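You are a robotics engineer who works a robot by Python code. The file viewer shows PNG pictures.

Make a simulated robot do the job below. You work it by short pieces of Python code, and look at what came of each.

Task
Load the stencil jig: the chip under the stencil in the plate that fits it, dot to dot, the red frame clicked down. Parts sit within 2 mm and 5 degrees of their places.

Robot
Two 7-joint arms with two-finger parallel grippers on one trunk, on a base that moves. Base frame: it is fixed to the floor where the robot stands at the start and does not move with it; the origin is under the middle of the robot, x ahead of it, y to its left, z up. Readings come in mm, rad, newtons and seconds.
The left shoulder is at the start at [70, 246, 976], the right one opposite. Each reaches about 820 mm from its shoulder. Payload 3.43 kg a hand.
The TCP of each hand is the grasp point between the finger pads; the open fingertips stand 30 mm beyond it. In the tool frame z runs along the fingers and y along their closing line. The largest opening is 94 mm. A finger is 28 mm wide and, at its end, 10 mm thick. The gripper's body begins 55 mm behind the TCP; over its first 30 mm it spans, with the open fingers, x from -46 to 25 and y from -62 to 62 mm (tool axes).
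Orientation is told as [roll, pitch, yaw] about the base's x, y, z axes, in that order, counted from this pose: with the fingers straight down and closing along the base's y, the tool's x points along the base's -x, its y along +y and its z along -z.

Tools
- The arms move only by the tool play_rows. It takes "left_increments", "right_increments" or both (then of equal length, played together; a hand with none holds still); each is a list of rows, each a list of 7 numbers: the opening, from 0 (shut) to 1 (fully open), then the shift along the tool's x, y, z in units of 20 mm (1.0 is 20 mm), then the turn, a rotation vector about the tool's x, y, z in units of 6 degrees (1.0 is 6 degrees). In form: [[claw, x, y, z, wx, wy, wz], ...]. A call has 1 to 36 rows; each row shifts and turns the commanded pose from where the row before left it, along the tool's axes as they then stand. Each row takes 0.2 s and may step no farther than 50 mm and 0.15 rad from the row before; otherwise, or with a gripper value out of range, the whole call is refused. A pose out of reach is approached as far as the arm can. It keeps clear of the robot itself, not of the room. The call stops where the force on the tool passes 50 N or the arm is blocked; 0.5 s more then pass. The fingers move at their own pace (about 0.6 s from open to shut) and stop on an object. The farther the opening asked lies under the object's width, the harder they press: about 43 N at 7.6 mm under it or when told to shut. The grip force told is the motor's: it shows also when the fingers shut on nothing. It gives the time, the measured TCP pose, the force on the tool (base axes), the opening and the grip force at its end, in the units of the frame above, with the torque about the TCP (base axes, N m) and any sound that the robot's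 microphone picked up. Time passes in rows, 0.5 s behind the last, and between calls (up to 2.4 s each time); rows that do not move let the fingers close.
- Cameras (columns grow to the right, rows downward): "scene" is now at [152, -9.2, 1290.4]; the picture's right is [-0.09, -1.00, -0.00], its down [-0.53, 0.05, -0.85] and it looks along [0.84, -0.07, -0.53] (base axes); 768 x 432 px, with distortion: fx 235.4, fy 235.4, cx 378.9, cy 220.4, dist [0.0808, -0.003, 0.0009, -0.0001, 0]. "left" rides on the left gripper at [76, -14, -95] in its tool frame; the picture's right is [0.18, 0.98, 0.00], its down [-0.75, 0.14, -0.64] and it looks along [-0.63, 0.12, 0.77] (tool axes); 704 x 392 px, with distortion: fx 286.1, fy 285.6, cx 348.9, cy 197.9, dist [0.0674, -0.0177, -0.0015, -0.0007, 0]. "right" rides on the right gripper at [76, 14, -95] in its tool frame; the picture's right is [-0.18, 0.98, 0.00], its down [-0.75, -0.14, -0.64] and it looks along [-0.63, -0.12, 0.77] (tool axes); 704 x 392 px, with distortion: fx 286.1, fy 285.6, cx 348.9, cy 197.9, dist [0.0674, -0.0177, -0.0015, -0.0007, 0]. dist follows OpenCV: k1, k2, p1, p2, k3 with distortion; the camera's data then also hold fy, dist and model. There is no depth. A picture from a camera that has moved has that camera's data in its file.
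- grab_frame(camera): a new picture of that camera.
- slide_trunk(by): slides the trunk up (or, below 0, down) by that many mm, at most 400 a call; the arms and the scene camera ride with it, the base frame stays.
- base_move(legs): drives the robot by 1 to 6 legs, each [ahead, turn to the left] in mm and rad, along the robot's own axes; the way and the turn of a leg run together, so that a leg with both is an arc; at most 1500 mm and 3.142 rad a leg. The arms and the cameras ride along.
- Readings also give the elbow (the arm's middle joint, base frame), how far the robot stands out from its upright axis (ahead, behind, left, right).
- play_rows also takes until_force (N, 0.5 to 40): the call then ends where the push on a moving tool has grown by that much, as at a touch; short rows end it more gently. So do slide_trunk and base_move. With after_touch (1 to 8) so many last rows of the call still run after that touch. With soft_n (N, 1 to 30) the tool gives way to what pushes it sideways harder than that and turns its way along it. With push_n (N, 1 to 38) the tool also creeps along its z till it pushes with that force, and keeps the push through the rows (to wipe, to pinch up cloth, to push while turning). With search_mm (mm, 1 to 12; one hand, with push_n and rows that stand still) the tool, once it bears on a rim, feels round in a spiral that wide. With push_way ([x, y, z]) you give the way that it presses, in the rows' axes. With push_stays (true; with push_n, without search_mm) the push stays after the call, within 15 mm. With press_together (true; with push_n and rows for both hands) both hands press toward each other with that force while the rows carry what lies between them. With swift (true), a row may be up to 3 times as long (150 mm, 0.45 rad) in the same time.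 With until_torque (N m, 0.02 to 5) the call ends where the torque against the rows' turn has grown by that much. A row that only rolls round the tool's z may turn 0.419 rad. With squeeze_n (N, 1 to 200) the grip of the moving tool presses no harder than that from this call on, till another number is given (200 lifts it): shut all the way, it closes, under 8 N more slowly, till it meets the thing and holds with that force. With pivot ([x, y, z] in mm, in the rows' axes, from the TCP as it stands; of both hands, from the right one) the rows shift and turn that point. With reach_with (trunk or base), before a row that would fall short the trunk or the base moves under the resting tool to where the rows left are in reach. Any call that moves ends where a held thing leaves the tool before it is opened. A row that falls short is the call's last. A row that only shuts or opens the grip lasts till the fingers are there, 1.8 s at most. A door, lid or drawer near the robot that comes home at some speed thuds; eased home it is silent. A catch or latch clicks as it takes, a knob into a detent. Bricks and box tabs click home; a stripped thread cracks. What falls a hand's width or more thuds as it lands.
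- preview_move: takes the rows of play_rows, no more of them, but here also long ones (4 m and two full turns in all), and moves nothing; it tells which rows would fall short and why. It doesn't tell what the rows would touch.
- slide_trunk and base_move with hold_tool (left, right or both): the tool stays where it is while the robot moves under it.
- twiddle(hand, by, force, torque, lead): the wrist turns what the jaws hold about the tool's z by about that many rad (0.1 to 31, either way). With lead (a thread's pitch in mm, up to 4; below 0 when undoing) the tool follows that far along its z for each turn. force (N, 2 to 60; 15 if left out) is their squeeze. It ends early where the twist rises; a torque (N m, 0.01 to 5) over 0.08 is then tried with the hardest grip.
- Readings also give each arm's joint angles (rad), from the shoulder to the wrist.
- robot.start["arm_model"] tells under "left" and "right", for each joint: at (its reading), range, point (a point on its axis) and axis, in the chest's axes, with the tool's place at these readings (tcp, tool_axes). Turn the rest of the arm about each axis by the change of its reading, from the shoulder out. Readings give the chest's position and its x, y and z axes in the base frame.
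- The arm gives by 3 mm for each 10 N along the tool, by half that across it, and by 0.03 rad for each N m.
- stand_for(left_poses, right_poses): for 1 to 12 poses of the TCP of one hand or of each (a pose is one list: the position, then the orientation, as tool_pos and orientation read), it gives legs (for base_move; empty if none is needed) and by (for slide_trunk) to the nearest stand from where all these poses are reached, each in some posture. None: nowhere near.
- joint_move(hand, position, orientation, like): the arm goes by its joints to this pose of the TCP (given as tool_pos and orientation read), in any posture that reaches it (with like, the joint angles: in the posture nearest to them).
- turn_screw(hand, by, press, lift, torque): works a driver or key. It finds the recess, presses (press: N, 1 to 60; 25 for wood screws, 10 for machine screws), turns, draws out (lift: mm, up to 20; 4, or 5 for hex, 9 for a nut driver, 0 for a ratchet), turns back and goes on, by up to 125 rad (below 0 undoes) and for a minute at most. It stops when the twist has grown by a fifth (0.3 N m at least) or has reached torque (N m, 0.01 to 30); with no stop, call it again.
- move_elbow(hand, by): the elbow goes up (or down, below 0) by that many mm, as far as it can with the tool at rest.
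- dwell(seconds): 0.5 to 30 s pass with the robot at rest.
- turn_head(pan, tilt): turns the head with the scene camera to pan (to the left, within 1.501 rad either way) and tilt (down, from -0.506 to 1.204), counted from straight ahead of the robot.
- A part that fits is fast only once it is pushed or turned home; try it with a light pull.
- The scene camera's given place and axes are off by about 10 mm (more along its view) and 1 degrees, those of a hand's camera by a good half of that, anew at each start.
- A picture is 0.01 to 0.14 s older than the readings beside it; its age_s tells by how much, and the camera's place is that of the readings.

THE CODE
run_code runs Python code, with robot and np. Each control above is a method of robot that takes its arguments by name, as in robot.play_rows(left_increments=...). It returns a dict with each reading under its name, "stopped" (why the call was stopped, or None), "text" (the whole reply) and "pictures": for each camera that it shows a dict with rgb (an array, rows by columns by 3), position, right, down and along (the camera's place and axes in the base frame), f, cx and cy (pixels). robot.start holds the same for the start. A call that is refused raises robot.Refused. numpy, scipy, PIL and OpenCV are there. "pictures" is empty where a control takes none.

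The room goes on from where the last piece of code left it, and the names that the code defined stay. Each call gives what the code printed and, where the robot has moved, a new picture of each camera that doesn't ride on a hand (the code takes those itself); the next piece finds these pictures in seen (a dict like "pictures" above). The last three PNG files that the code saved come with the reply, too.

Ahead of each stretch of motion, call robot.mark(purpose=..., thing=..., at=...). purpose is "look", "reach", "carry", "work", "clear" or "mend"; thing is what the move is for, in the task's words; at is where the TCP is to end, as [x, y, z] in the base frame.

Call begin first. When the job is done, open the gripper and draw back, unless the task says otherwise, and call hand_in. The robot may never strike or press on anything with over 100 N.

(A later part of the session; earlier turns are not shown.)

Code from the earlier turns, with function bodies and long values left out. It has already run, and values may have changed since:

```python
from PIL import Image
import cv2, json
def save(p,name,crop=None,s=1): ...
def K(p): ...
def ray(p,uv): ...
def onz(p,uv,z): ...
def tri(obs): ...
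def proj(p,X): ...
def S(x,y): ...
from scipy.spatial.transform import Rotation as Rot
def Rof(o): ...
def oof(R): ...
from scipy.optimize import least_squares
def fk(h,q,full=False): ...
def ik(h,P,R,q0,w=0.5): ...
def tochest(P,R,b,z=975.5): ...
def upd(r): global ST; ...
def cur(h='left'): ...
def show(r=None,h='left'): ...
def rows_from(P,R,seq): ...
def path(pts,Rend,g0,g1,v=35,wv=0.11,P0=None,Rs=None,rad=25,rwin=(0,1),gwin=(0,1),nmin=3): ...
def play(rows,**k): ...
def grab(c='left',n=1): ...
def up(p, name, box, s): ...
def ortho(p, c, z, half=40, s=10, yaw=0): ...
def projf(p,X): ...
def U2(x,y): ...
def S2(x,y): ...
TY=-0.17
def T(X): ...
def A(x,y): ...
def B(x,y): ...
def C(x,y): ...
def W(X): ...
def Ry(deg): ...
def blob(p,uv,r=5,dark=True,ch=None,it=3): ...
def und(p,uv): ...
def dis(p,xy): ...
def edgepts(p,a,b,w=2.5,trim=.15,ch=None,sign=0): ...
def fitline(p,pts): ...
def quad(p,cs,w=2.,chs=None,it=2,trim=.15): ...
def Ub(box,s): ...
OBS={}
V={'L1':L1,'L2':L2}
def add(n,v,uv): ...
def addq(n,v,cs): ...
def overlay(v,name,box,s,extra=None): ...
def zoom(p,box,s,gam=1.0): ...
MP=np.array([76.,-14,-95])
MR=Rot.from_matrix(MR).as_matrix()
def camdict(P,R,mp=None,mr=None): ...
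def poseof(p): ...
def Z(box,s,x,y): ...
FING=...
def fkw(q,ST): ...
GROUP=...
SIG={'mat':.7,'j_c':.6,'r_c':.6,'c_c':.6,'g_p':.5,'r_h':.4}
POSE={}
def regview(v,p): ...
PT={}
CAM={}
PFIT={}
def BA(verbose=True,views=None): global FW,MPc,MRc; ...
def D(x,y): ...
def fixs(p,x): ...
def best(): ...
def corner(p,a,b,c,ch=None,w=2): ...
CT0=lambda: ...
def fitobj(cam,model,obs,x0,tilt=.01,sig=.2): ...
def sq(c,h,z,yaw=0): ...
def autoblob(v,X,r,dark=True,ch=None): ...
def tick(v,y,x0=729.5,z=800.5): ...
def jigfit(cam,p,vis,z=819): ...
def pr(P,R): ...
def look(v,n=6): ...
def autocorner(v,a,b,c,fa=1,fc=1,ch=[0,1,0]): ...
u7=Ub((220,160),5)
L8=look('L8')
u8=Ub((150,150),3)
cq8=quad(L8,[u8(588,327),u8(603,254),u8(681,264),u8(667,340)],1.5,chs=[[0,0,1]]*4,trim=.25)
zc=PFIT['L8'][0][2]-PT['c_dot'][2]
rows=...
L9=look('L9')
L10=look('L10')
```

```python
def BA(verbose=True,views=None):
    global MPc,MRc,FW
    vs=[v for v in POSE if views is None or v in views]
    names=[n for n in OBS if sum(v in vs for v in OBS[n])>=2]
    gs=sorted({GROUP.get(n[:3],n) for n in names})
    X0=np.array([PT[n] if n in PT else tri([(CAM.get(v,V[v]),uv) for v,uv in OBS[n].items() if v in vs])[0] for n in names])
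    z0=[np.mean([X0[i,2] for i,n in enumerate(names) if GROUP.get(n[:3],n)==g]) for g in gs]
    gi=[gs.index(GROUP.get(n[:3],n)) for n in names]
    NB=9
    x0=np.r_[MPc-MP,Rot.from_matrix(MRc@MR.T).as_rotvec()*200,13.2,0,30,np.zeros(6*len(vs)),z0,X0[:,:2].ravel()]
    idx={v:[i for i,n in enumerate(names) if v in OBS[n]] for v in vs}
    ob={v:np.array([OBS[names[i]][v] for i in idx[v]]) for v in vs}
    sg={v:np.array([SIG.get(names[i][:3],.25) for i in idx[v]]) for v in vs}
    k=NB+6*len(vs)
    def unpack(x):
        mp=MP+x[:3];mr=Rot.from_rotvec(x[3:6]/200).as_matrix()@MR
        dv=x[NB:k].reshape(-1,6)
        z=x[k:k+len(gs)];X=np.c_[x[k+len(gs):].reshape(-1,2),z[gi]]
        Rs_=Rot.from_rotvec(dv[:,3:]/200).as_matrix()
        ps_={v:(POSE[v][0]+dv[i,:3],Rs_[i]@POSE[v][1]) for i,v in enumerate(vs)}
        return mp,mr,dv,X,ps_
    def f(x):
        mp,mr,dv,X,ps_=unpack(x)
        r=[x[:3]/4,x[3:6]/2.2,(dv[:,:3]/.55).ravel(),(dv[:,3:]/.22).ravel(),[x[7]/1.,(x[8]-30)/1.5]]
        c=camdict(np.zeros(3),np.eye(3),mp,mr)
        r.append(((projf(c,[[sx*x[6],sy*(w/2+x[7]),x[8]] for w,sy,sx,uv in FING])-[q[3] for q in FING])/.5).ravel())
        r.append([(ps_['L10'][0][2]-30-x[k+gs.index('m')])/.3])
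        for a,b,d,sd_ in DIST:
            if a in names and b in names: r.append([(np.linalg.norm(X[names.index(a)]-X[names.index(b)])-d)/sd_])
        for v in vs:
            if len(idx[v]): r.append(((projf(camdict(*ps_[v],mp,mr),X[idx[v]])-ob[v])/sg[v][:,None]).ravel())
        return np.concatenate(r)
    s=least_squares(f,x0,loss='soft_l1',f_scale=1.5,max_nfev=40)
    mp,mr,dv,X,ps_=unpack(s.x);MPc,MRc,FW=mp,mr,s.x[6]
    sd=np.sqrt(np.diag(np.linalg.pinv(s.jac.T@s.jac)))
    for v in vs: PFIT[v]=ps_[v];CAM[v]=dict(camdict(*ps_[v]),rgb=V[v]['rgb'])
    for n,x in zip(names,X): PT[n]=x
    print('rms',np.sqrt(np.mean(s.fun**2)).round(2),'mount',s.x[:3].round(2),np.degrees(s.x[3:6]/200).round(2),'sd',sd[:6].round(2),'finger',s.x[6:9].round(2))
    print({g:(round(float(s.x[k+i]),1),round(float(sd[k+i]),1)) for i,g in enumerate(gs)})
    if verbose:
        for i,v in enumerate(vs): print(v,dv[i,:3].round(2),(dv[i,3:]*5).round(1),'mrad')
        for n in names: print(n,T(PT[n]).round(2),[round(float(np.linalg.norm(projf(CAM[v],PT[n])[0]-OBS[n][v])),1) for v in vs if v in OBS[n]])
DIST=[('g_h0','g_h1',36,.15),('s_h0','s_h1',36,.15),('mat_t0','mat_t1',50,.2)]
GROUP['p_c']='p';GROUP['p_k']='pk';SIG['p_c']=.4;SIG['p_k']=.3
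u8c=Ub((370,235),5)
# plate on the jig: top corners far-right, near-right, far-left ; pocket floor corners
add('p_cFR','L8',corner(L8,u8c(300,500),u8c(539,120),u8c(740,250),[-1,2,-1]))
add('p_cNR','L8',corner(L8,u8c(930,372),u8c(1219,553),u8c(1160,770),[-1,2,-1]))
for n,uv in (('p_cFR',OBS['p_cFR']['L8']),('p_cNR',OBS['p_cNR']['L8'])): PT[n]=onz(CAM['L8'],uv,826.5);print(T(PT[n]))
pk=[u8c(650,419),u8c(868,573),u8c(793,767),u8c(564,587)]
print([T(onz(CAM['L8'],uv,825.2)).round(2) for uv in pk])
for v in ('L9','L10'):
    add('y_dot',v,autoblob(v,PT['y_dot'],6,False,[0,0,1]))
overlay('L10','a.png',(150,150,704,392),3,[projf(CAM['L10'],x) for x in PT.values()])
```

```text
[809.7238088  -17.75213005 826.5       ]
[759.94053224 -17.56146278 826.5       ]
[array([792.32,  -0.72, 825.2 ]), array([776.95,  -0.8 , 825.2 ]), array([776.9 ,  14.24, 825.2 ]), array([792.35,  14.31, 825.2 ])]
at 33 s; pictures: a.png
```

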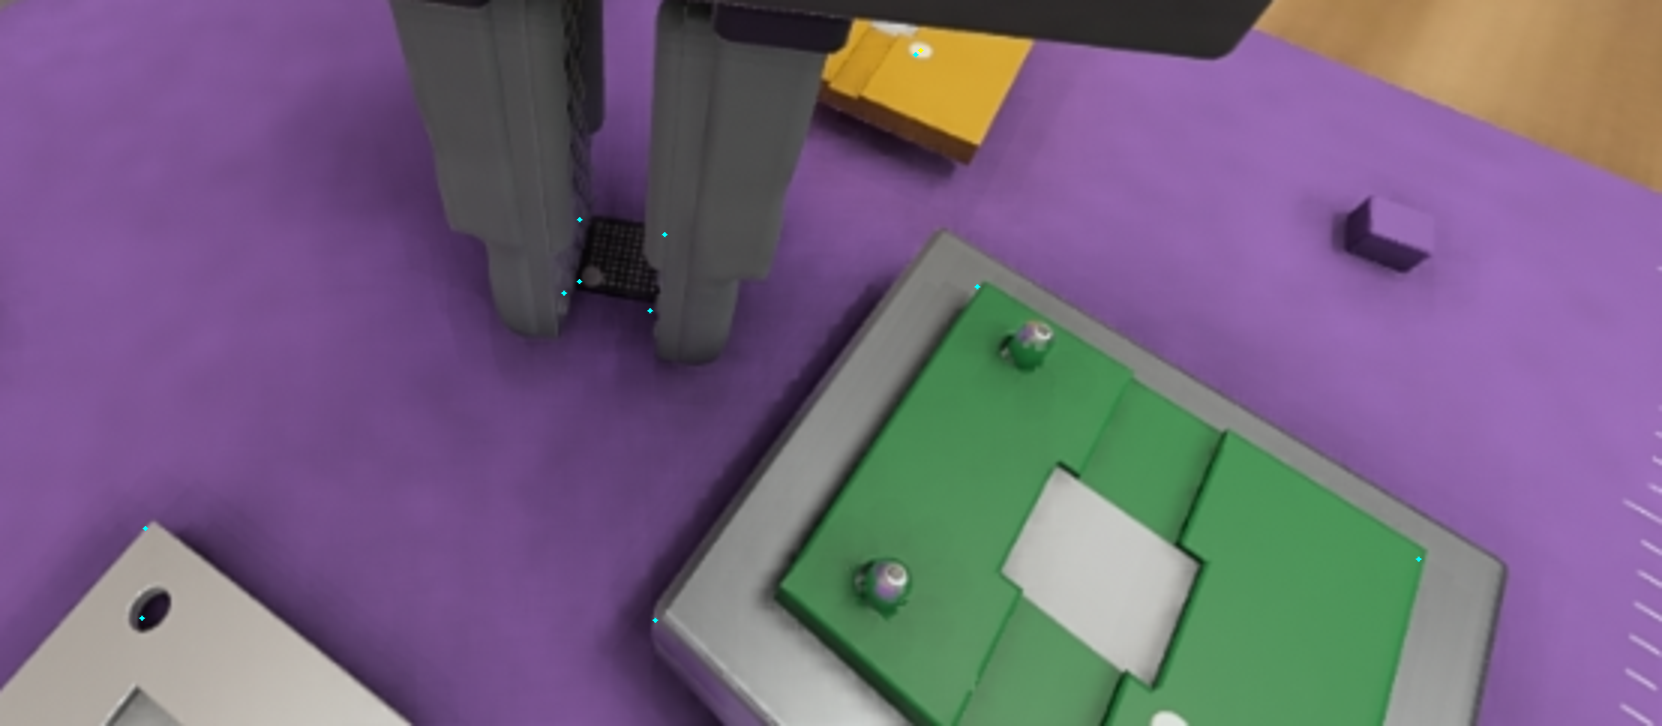

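```python
for v in ('L9','L10'):
    add('s_h1',v,blob(V[v],u8(150,609),12))
    add('s_c1',v,corner(V[v],u8(20,668),u8(153,520),u8(390,705),[0,1,0]))
    add('p_cFR',v,corner(V[v],u8(820,530),u8(986,282),u8(1110,360),[-1,2,-1]))
    add('p_cNR',v,corner(V[v],u8(1245,442),u8(1425,550),u8(1392,710),[-1,2,-1]))
add('c_dot','L9',blob(L9,Z((300,195),10,462,467),6,False,[1,1,0]))
DIST.append(('p_cFR','p_cNR',50,.2))
LAST='L10';BA();print(pr(*PFIT['L9']),pr(*PFIT['L10']))
zc=PFIT['L10'][0][2]-PT['c_dot'][2];print('chip top in tool z',zc)
Image.fromarray(np.hstack([ortho(CAM[v],W([785,8,0]),PT['p_cFR'][2],36,10,TY) for v in('L8','L10')])).save('a.png')
def tortho(p,z,c=(0,0),half=16,s=20):
    n=int(2*half*s);g=(np.arange(n)+.5)/s-half;U,Vv=np.meshgrid(g,g)
    X=np.stack([c[0]+Vv,c[1]-U,np.full_like(U,z)],-1).reshape(-1,3)
    uv=projf(CT0(),X).reshape(n,n,2).astype(np.float32)
    return cv2.remap(p['rgb'],uv[...,0],uv[...,1],cv2.INTER_CUBIC)
def gam(a,g=.6): return ((a/255.)**g*255).astype(np.uint8)
Image.fromarray(gam(np.hstack([tortho(L9,zc),tortho(L10,zc)]))).save('b.png')
```

```text
rms 0.48 mount [-1.24  1.14 -5.48] [-0.08  0.16 -0.08] sd [0.43 0.35 0.87 0.39 0.41 0.4 ] finger [13.52  0.9  29.69]
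{'c': (804.3, 1.0), 'g': (816.2, 0.9), 'gp': (814.9, 1.0), 'j': (824.7, 2.6), 'm': (803.3, 0.4), 'p': (828.8, 1.1), 'r': (811.5, 3.1), 's': (812.6, 0.9), 'y_dot': (816.3, 1.1)}
L1 [ 0.36  0.39 -0.33] [ 0.5 -0.  -0.2] mrad
L2 [-0.28 -0.29  0.31] [-0.2  0.1 -0.4] mrad
L3 [-0.35  0.57  0.27] [ 0.1  0.  -0.1] mrad
L4 [ 0.31 -0.36  0.85] [0.3 0.2 0.4] mrad
L5 [ 0.32 -0.49  0.06] [-0.4 -0.1  0.1] mrad
L6 [-0.55 -0.16 -0.73] [ 0.1  0.3 -0.1] mrad
L7 [-0.45  0.51 -0.01] [-0.2  0.1  0.3] mrad
L8 [-0.02  0.15  0.16] [ 0.1 -0.  -0.2] mrad
L9 [ 0.46 -0.02  0.  ] [0.  0.2 0.4] mrad
L10 [ 0.15 -0.2  -0.6 ] [-0.2 -0.1 -0.3] mrad
g_h0 [951.81 106.99 816.18] [0.1, 0.1, 0.1]
g_h1 [915.88 109.07 816.18] [0.0, 0.1, 0.0]
g_dot [921.9   81.11 816.18] [0.1, 0.0, 0.0]
s_h0 [860.76 114.98 812.6 ] [0.1, 0.1, 0.2]
s_h1 [866.88  79.57 812.6 ] [0.2, 0.1, 0.3, 0.2, 0.1, 0.1, 0.1]
c_dot [860.54   7.05 804.33] [0.1, 0.2, 0.1, 0.3, 0.1, 0.1, 0.2]
s_c0 [867.71 123.49 812.6 ] [0.0, 0.0]
s_c1 [876.12  73.96 812.6 ] [0.3, 0.1, 0.2, 0.4, 0.0, 0.1, 0.1]
s_c2 [826.69  65.62 812.6 ] [0.3, 0.1, 0.1, 0.2]
s_c3 [818.24 114.88 812.6 ] [0.3, 0.0, 0.0, 0.1, 0.1, 0.1, 0.3]
c_c0 [861.08  10.41 804.33] [1.4, 0.7, 0.6, 0.2, 0.7, 0.7]
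c_c1 [869.09  -2.37 804.33] [0.3, 0.3, 0.6, 0.3, 0.5, 0.5]
c_c2 [855.38  -9.89 804.33] [0.3, 0.4, 0.4, 0.1, 0.4, 0.5]
c_c3 [847.88   3.45 804.33] [0.6, 0.3, 0.3, 0.6, 0.6, 0.9]
g_p0 [941.35  98.5  814.85] [0.2, 0.1, 0.0]
g_p1 [940.39  83.34 814.85] [0.2, 0.1, 0.1]
g_p2 [924.64  84.08 814.85] [0.1, 0.2, 0.1]
g_p3 [925.45  99.24 814.85] [0.0, 0.1, 0.1]
r_h0 [953.69 -76.61 811.52] [0.2, 0.1]
j_c0 [817.36  41.21 824.69] [1.0, 0.6]
mat_BL [1002.78  145.34  803.31] [0.9, 0.6]
mat_FL [723.28 147.03 803.31] [0.5, 0.5]
r_c0 [966.66 -32.48 811.52] [0.2, 0.1]
mat_t0 [726.93 137.64 803.31] [0.2, 0.1, 0.4, 0.2]
mat_t1 [726.64  87.62 803.31] [0.3, 0.2, 0.1, 0.2]
y_dot [840.07 -66.66 816.31] [0.0, 0.0, 0.0, 0.0, 0.1, 0.1]
p_cFR [808.75 -18.23 828.77] [0.0, 0.1, 0.1]
p_cNR [758.75 -17.93 828.77] [0.0, 0.1, 0.1]
[856.41   2.97 833.43   0.01   0.08 -60.06] [856.07   2.46 833.35  -0.02   0.03 -60.06]
chip top in tool z 29.01213386786833
at 33 s; pictures: a.png, b.png
```

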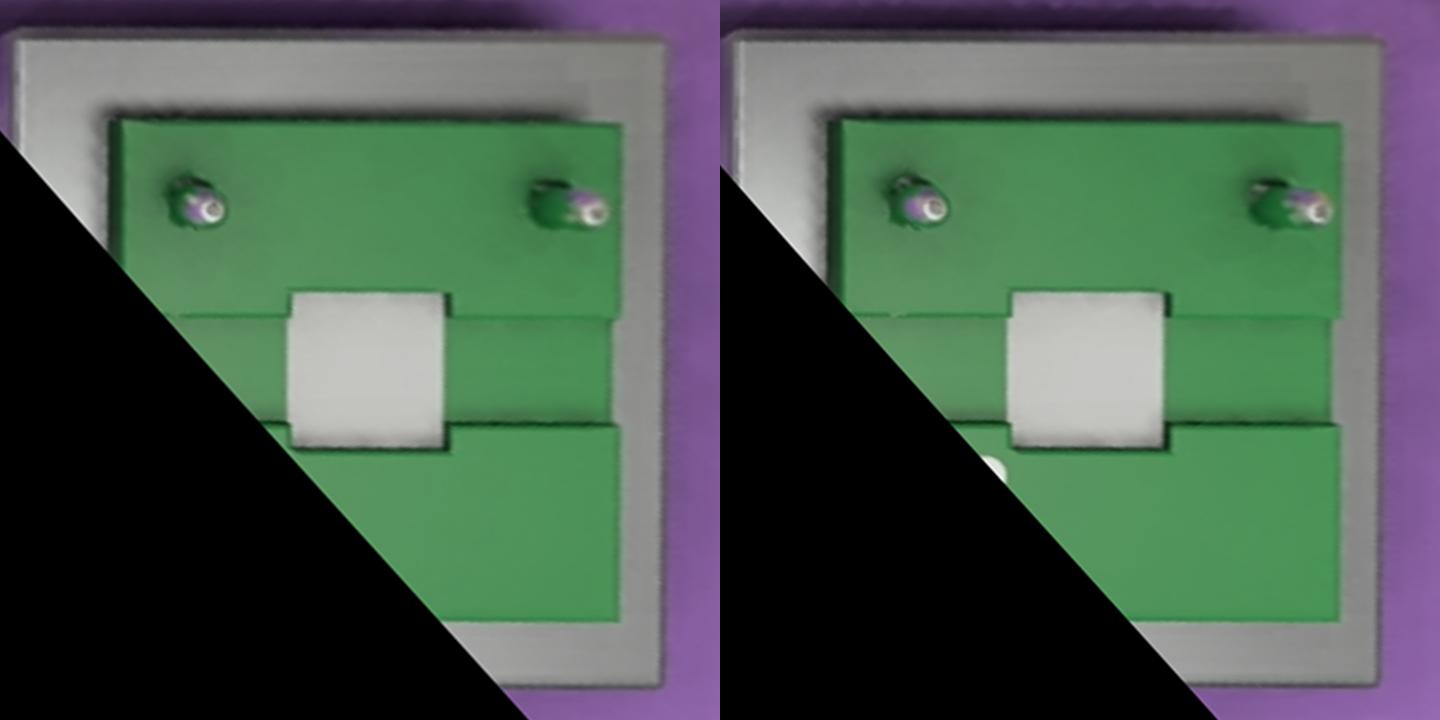

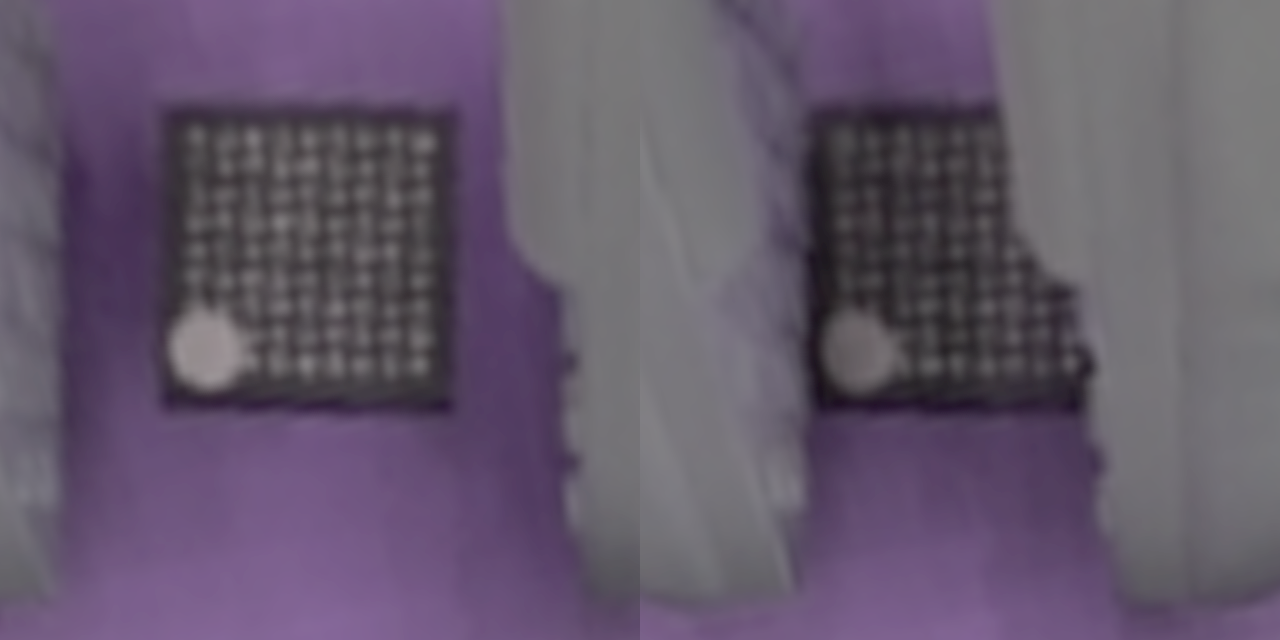

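```python
tgt=W([780.55,7.0,864])
robot.mark(purpose='carry',thing='chip',at=[float(x) for x in W([780.55,7.0,858.8]).round(1)])
P0,Rs=best()
rows=path([np.r_[P0[:2],888],np.r_[tgt[:2],888],tgt],Ry(-0.34),0,0,P0=P0,Rs=Rs,v=15,wv=.13,rwin=(.2,.82),rad=20)
print(len(rows),robot.preview_move(left_increments=rows)['text'])
r=play(rows)
L11=look('L11')
overlay('L11','b.png',(220,160,500,380),5,[projf(CAM['L11'],x) for x in PT.values()]+[projf(CAM['L11'],sq((783.9,6.9),8,828.8,-.34)),projf(CAM['L11'],sq((783.9,6.9),25,828.8,-.34))])
```

```text
18 every row is in reach
stopped: None | t 37.1 | pos [772.1, -124.5, 861.7] ori [-0.004, 0.003, -0.179] F [0.8, -0.6, 0.0] T [0.01, 0.04, 0.0] w 14.7 gf 7.2
    left_joint angles: [2.733, 0.101, 0.311, 1.868, 0.033, -1.086, 0.693]
    left joints allow a turn about the tool's z of: [5.236, -1.745]
    robot x, y, heading: [277.0, -204.3, -0.167]
L11 cam [781.77   5.69 861.44  -0.11   0.17  -0.57] read [782.03   7.92 861.7   -0.23   0.17  -0.52]
at 37 s; pictures: scene, b.png
```

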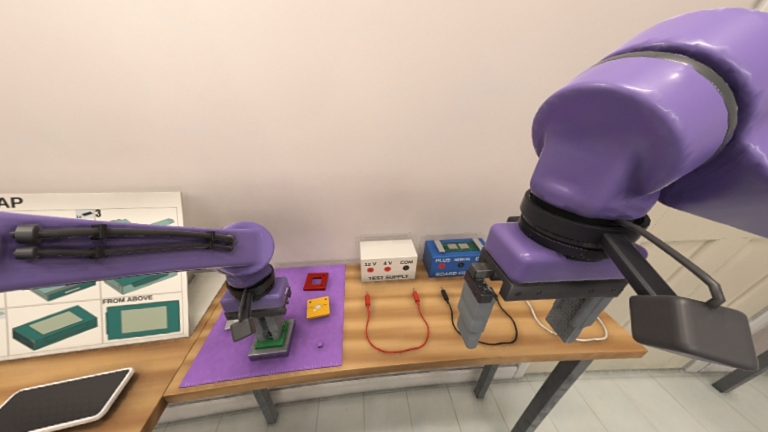

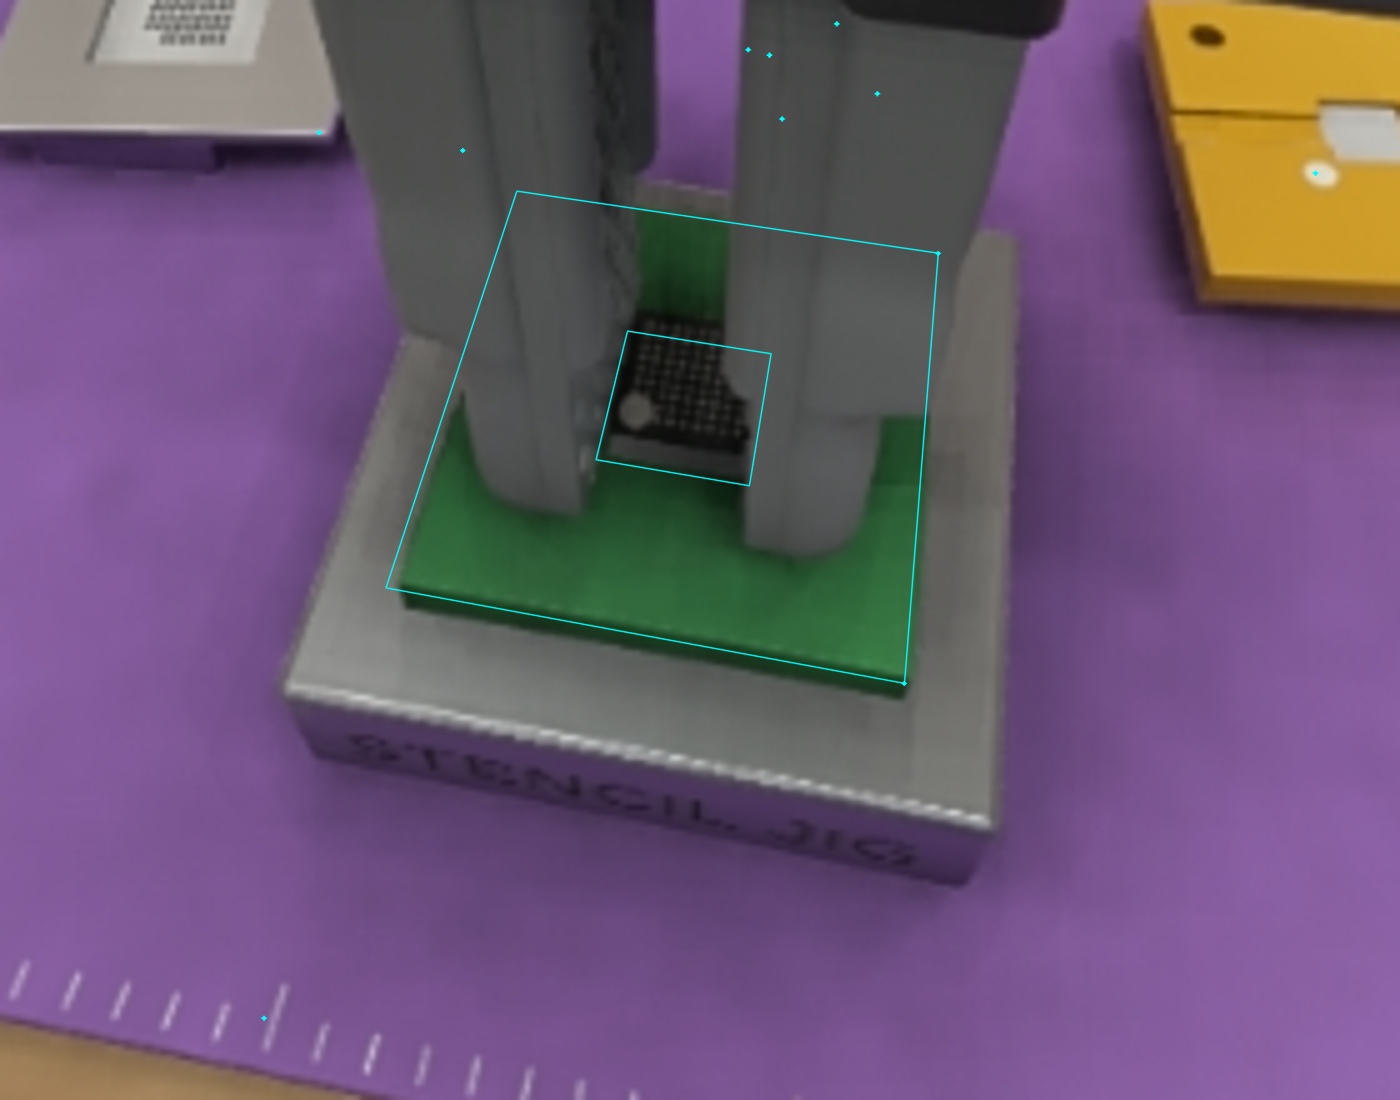

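```python
GCH=[-1,2,-1]
def platecorners(v,dy=-1.0):
    p=V[v];cam=CAM[v];z=PT['p_cFR'][2]
    c=lambda x,y:projf(cam,W([783.9+x-0.006*-y,6.9+y+dy-0.006*x,z]))[0]
    near=fitline(p,edgepts(p,c(-25,25),c(-25,-25),2,.08,[0,1,0],0))
    left=fitline(p,edgepts(p,c(-25,25),c(-5,25),2,.1,GCH))
    right=fitline(p,edgepts(p,c(-25,-25),c(0,-25),2,.1,GCH))
    o=[]
    for l in(left,right):
        x=np.cross(near,l);o.append(dis(p,x[:2]/x[2])[0])
    return o
def addstd(v):
    add('y_dot',v,autoblob(v,PT['y_dot'],6,False,[0,0,1]))
    for k,y in enumerate((137.6,87.6)): add('mat_t%d'%k,v,tick(v,y,726.8,803.3)[0])
addstd('L11')
nl,nr=platecorners('L11');add('p_cNR','L11',nr)
add('s_c2','L11',corner(L11,u7(10,132),u7(329,134),u7(339,105),[0,1,0]))
OBS['s_c2'].pop('L11')
add('s_c3','L11',autocorner('L11',PT['s_c2'],PT['s_c3'],PT['s_c0'],.8,.6))
LAST='L11';BA(False);print(pr(*PFIT['L11']))
zp=PFIT['L11'][0][2]-PT['p_cFR'][2];print('plate top in tool',zp)
P,R=PFIT['L11']
for n,uv in (('NL',nl),('NR',nr)): X=onz(CAM['L11'],uv,PT['p_cFR'][2]);print(n,T(X).round(2),(R.T@(X-P)).round(2))
zc=28.7
Image.fromarray(gam(np.hstack([tortho(L10,zc),tortho(L11,zc)]),.5)).save('a.png')
Image.fromarray(gam(ortho(CAM['L11'],W([775,6.9,0]),PT['p_cFR'][2],30,20,TY),.55)).save('b.png')
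```

```text
rms 0.49 mount [-1.21  1.14 -5.6 ] [-0.07  0.15 -0.1 ] sd [0.41 0.34 0.84 0.37 0.4  0.4 ] finger [13.52  0.91 29.62]
{'c': (804.3, 1.0), 'g': (816.2, 0.9), 'gp': (814.9, 1.0), 'j': (824.7, 2.6), 'm': (803.3, 0.4), 'p': (829.1, 1.0), 'r': (811.6, 3.1), 's': (812.6, 0.8), 'y_dot': (816.3, 1.0)}
[781.35   7.25 861.99  -0.17   0.18  -0.52]
plate top in tool 32.90606743919966
NL [759.18  32.08 829.08] [22.3  24.72 32.9 ]
NR [758.92 -17.82 829.08] [ 22.1  -25.17  33.05]
at 37 s; pictures: a.png, b.png
```

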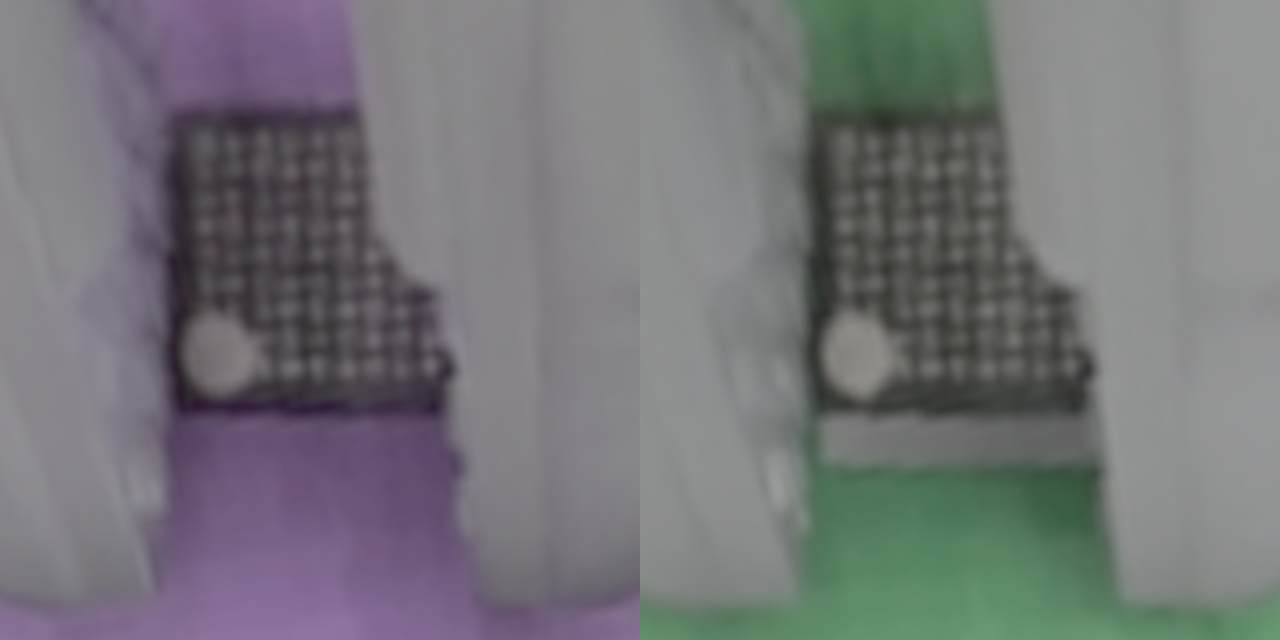

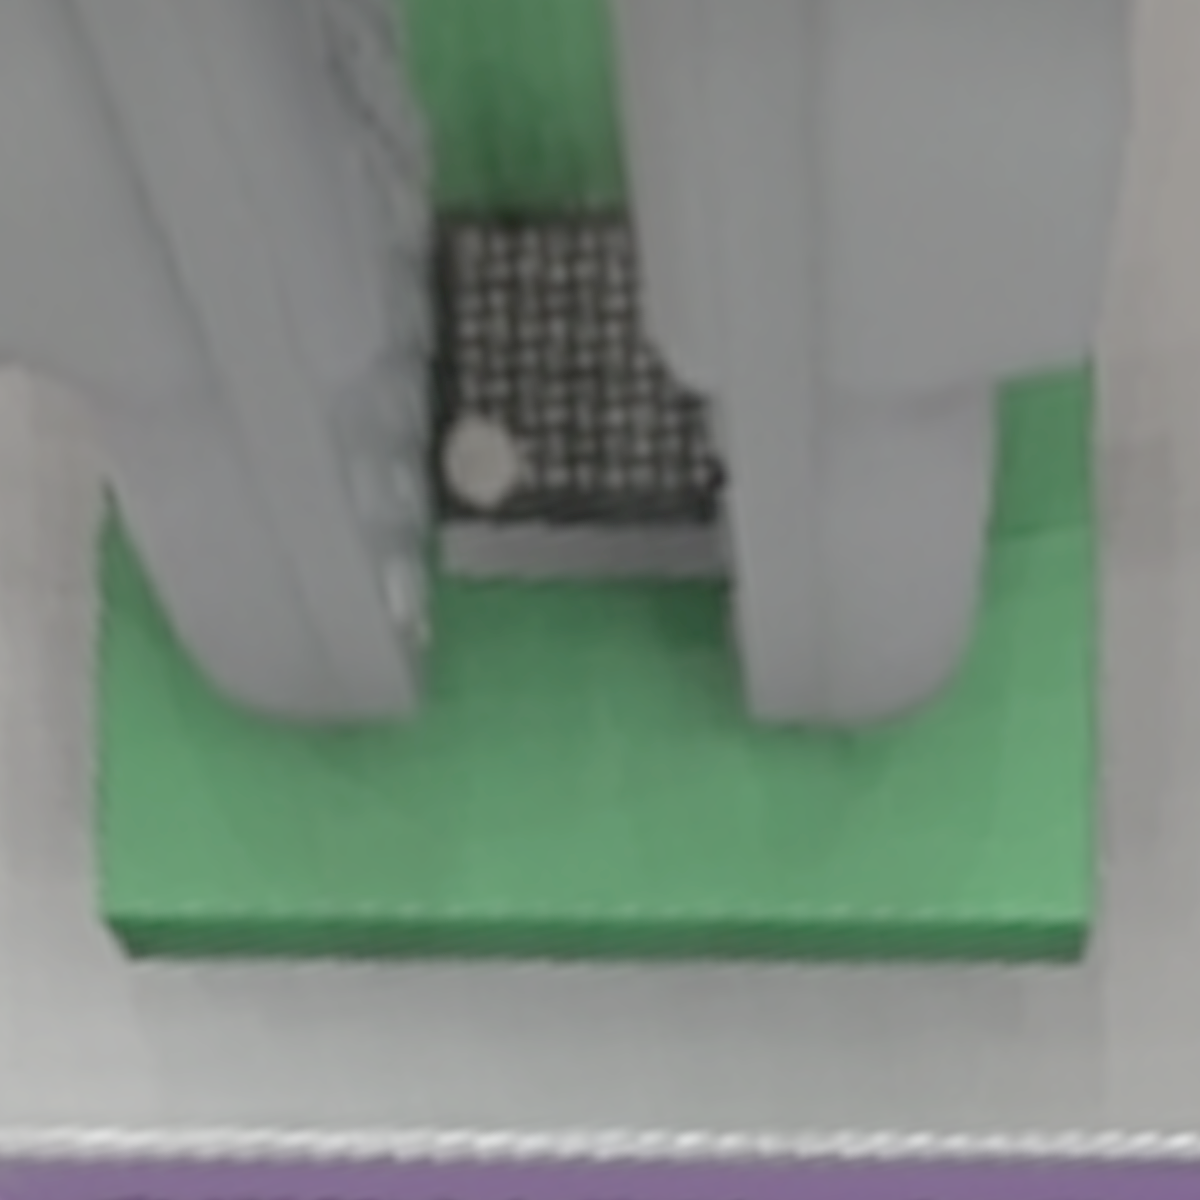

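```python
rows=[[0,.5/20,-.2/20,1.2/20,0,0,0]]+[[0,0,0,.7/20,0,0,0]]*6
r=play(rows,until_force=2.5)
L12=look('L12')
def chipcheck(v):
    nl,nr=platecorners(v,0);c=CT0()
    s=least_squares(lambda z:np.linalg.norm(onz(c,nl,z[0])-onz(c,nr,z[0]))-49.9,[30.]);print('z by width',s.x.round(2))
    for z in (30,30.5,31):
        a,b=onz(c,nl,z),onz(c,nr,z);print(z,'pocket centre',((a+b)/2-[25,0,0]).round(2),'yaw',np.degrees((a-b)[0]/50).round(2))
    Image.fromarray(gam(tortho(V[v],30,half=28),.5)).save('a.png')
chipcheck('L12')
```

```text
stopped: stopped in row 7 (left hand): the force on the tool changed by as much as was asked; the commanded pose now lies on the row's line, as far along as the tool got | t 39.2 | pos [770.8, -125.0, 858.3] ori [-0.002, 0.003, -0.179] F [-0.9, 0.6, -0.1] T [0.0, -0.03, 0.0] w 14.7 gf 7.7
    left_joint angles: [2.728, 0.098, 0.309, 1.868, 0.03, -1.077, 0.691]
    left joints allow a turn about the tool's z of: [5.236, -1.745]
    robot x, y, heading: [277.0, -204.3, -0.167]
    stopped in row 7 (left hand): the force on the tool changed by as much as was asked; the commanded pose now lies on the row's line, as far along as the tool got
L12 cam [782.1    6.59 858.83  -0.02   0.2   -0.66] read [780.84   7.21 858.3   -0.11   0.17  -0.52]
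z by width [29.88]
30 pocket centre [-2.11 -0.76 30.  ] yaw 0.36
30.5 pocket centre [-2.31 -0.71 30.5 ] yaw 0.36
31 pocket centre [-2.51 -0.66 31.  ] yaw 0.36
at 39 s; pictures: scene, a.png
```

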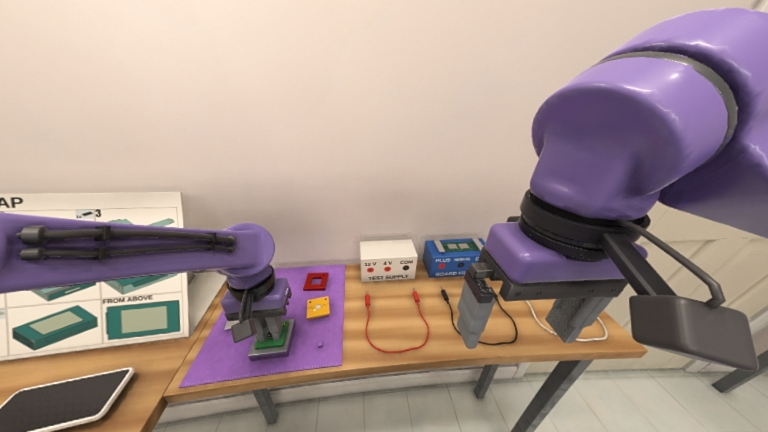

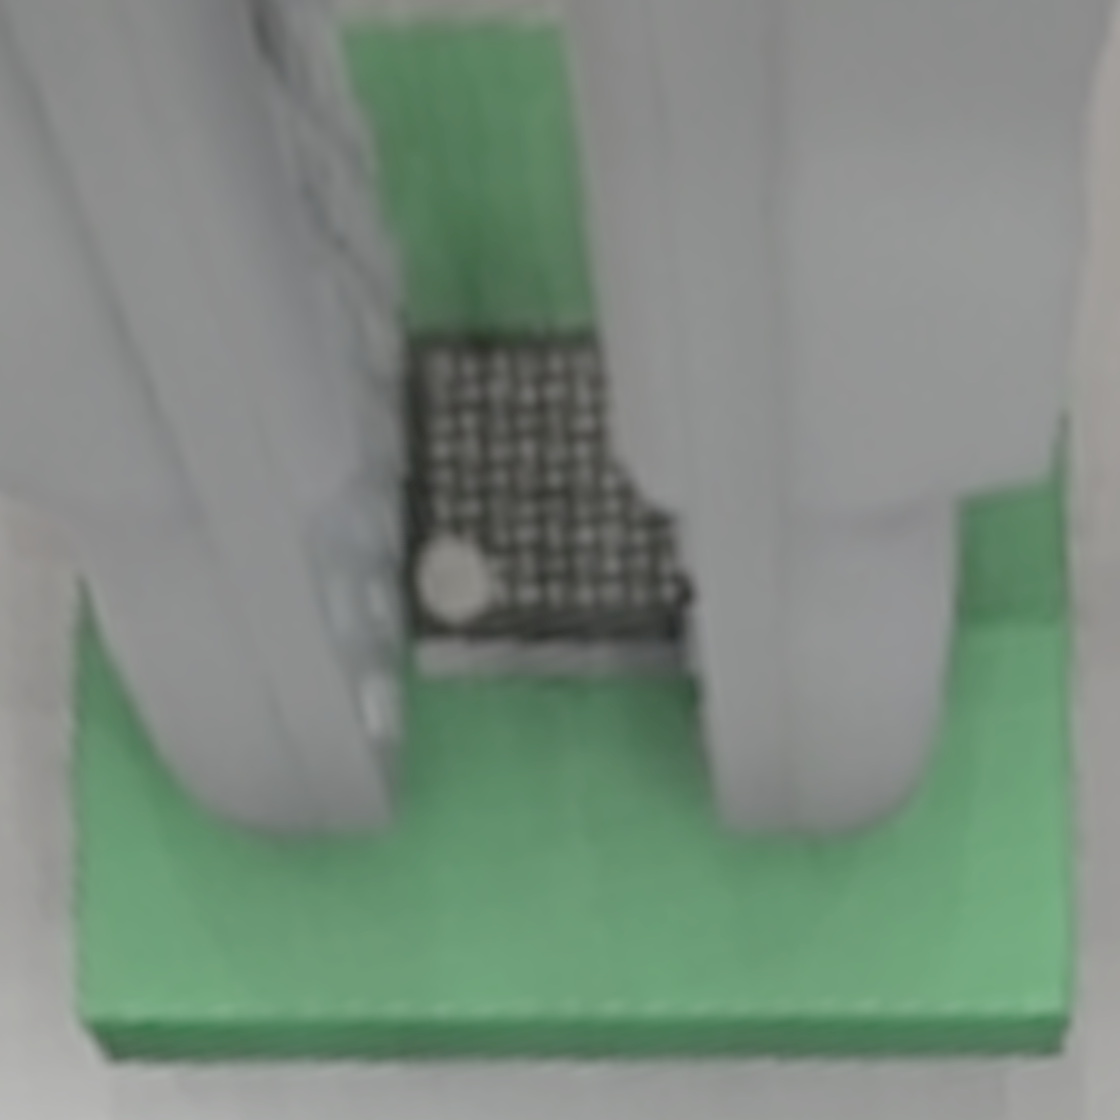

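```python
r=play([[0,.6/20,-.4/20,-.15/20,0,0,0],[0,.6/20,-.35/20,0,0,0,0]])
L13=look('L13');chipcheck('L13')
```

```text
stopped: None | t 39.9 | pos [771.0, -125.9, 859.6] ori [-0.002, 0.003, -0.179] F [-0.6, -0.1, 0.3] T [-0.02, -0.04, 0.0] w 14.7 gf 7.8
    left_joint angles: [2.73, 0.096, 0.311, 1.871, 0.031, -1.075, 0.693]
    left joints allow a turn about the tool's z of: [5.236, -1.745]
    robot x, y, heading: [277.0, -204.3, -0.167]
L13 cam [780.66   6.56 859.04  -0.13   0.32  -0.54] read [781.19   6.35 859.6   -0.11   0.17  -0.52]
z by width [29.98]
30 pocket centre [-2.76  0.16 30.  ] yaw 0.51
30.5 pocket centre [-2.96  0.21 30.5 ] yaw 0.52
31 pocket centre [-3.16  0.26 31.  ] yaw 0.52
at 40 s; pictures: scene, a.png
```

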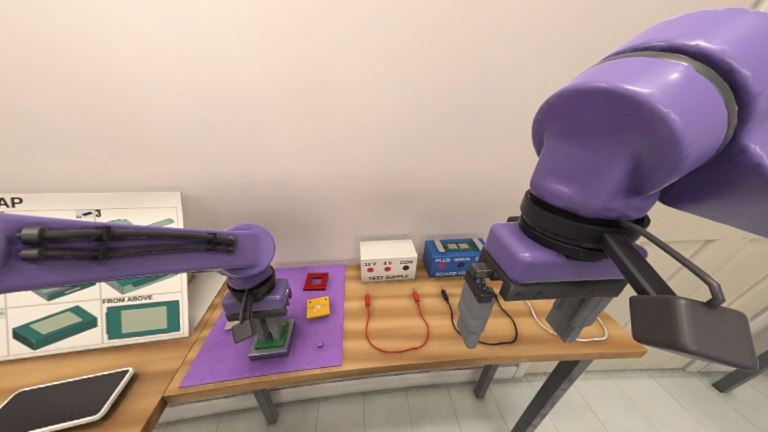

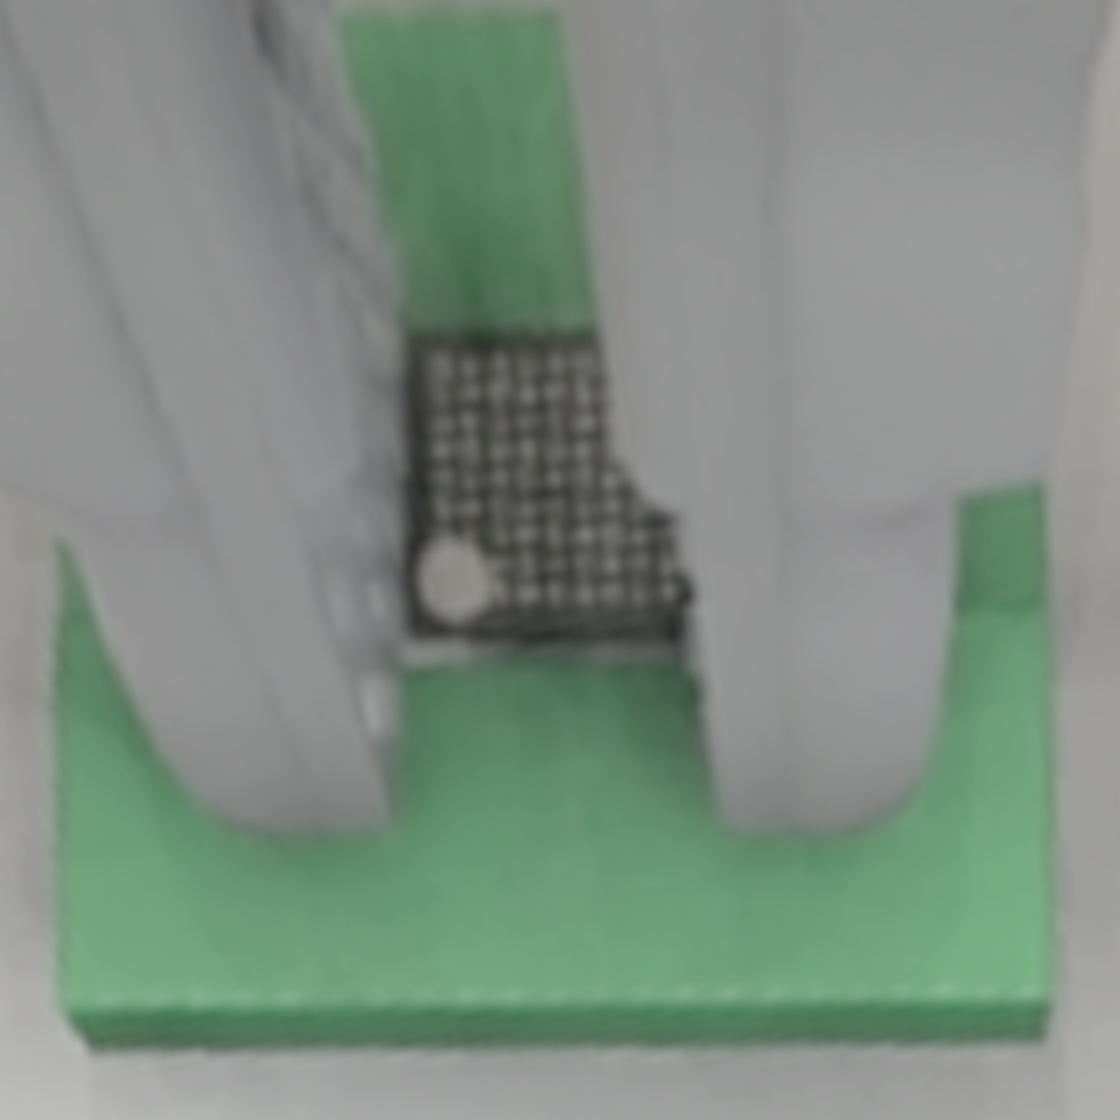

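```python
r=play([[0,.5/20,0,0,0,0,0]])
L14=look('L14');chipcheck('L14')
```

```text
stopped: None | t 40.2 | pos [770.9, -125.9, 859.6] ori [-0.002, 0.003, -0.179] F [-0.7, -0.8, 0.5] T [0.02, -0.02, 0.0] w 14.7 gf 7.8
    left_joint angles: [2.73, 0.096, 0.311, 1.873, 0.031, -1.075, 0.693]
    left joints allow a turn about the tool's z of: [5.236, -1.745]
    robot x, y, heading: [277.0, -204.3, -0.167]
L14 cam [780.56   6.5  859.14  -0.15   0.32  -0.55] read [781.09   6.34 859.6   -0.11   0.17  -0.52]
z by width [30.05]
30 pocket centre [-2.97  0.18 30.  ] yaw 0.54
30.5 pocket centre [-3.17  0.23 30.5 ] yaw 0.54
31 pocket centre [-3.38  0.28 31.  ] yaw 0.54
at 40 s; pictures: scene, a.png
```

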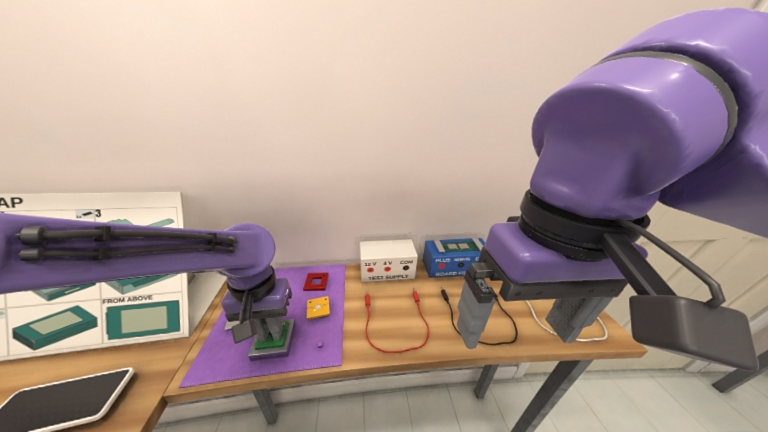

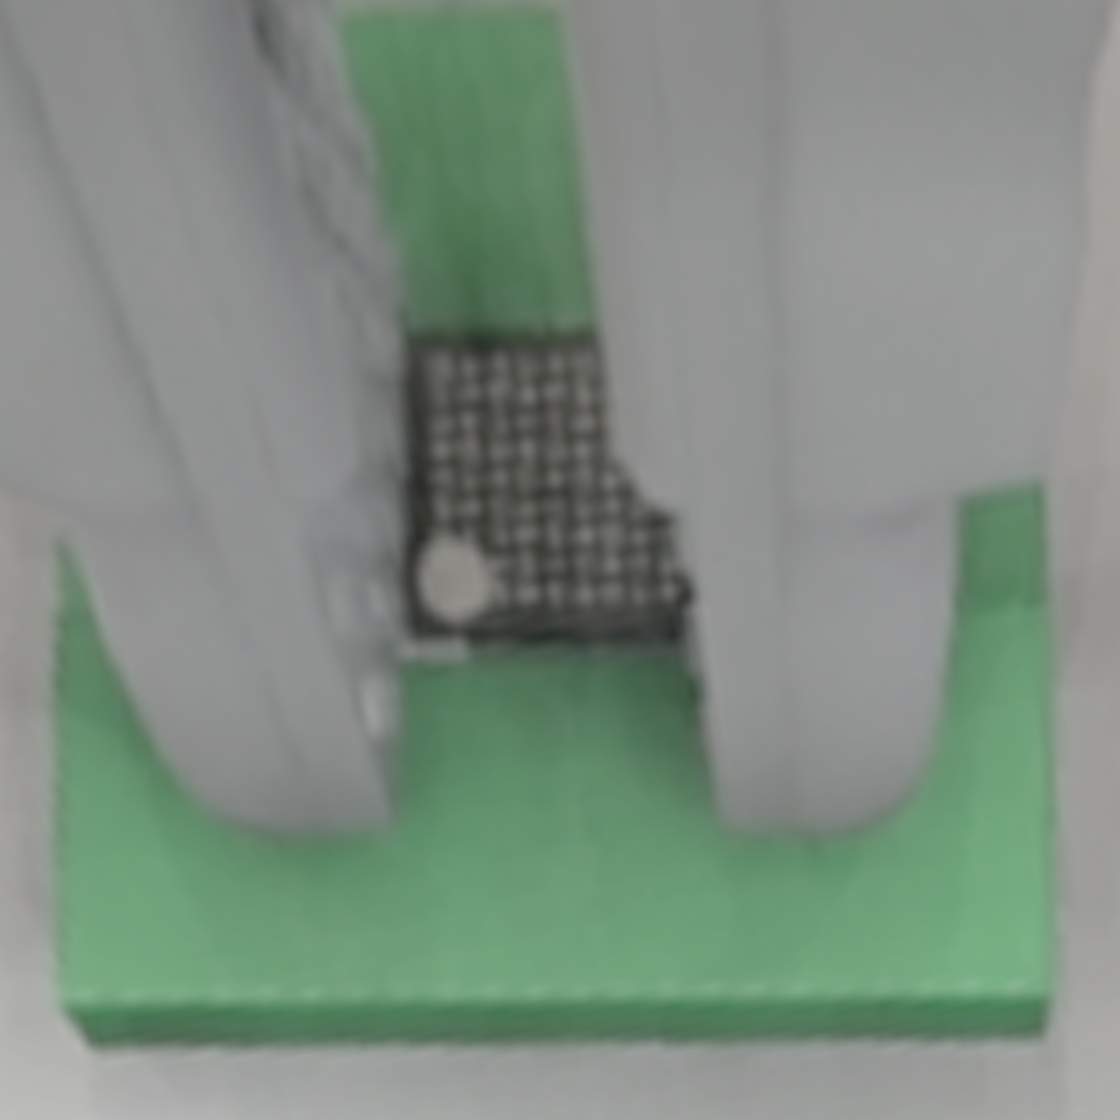

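```python
robot.mark(purpose='clear',thing='chip',at=[float(x) for x in cur()[0]])
r=play([[.24,0,0,0,0,0,0],[.24,0,0,0,0,0,0]])
L15=look('L15');chipcheck('L15')
Image.fromarray(zoom(L15,(305,200,415,285),11,.5)).save('b.png')
```

```text
stopped: None | t 41.0 | pos [769.1, -126.4, 858.8] ori [-0.002, 0.003, -0.179] F [0.5, 0.2, 0.3] T [0.03, 0.01, 0.02] w 22.6 gf 0.1
    left_mean force: [0.07, 0.77, 0.15]
    left_joint angles: [2.731, 0.096, 0.311, 1.874, 0.031, -1.075, 0.693]
    left joints allow a turn about the tool's z of: [5.236, -1.745]
    robot x, y, heading: [277.0, -204.3, -0.167]
L15 cam [779.27   6.46 859.91  -0.12   0.19  -0.65] read [779.4    5.54 858.8   -0.11   0.17  -0.52]
z by width [30.02]
30 pocket centre [-3.55  0.5  30.  ] yaw 0.45
30.5 pocket centre [-3.76  0.55 30.5 ] yaw 0.45
31 pocket centre [-3.96  0.6  31.  ] yaw 0.45
at 41 s; pictures: scene, a.png, b.png
```

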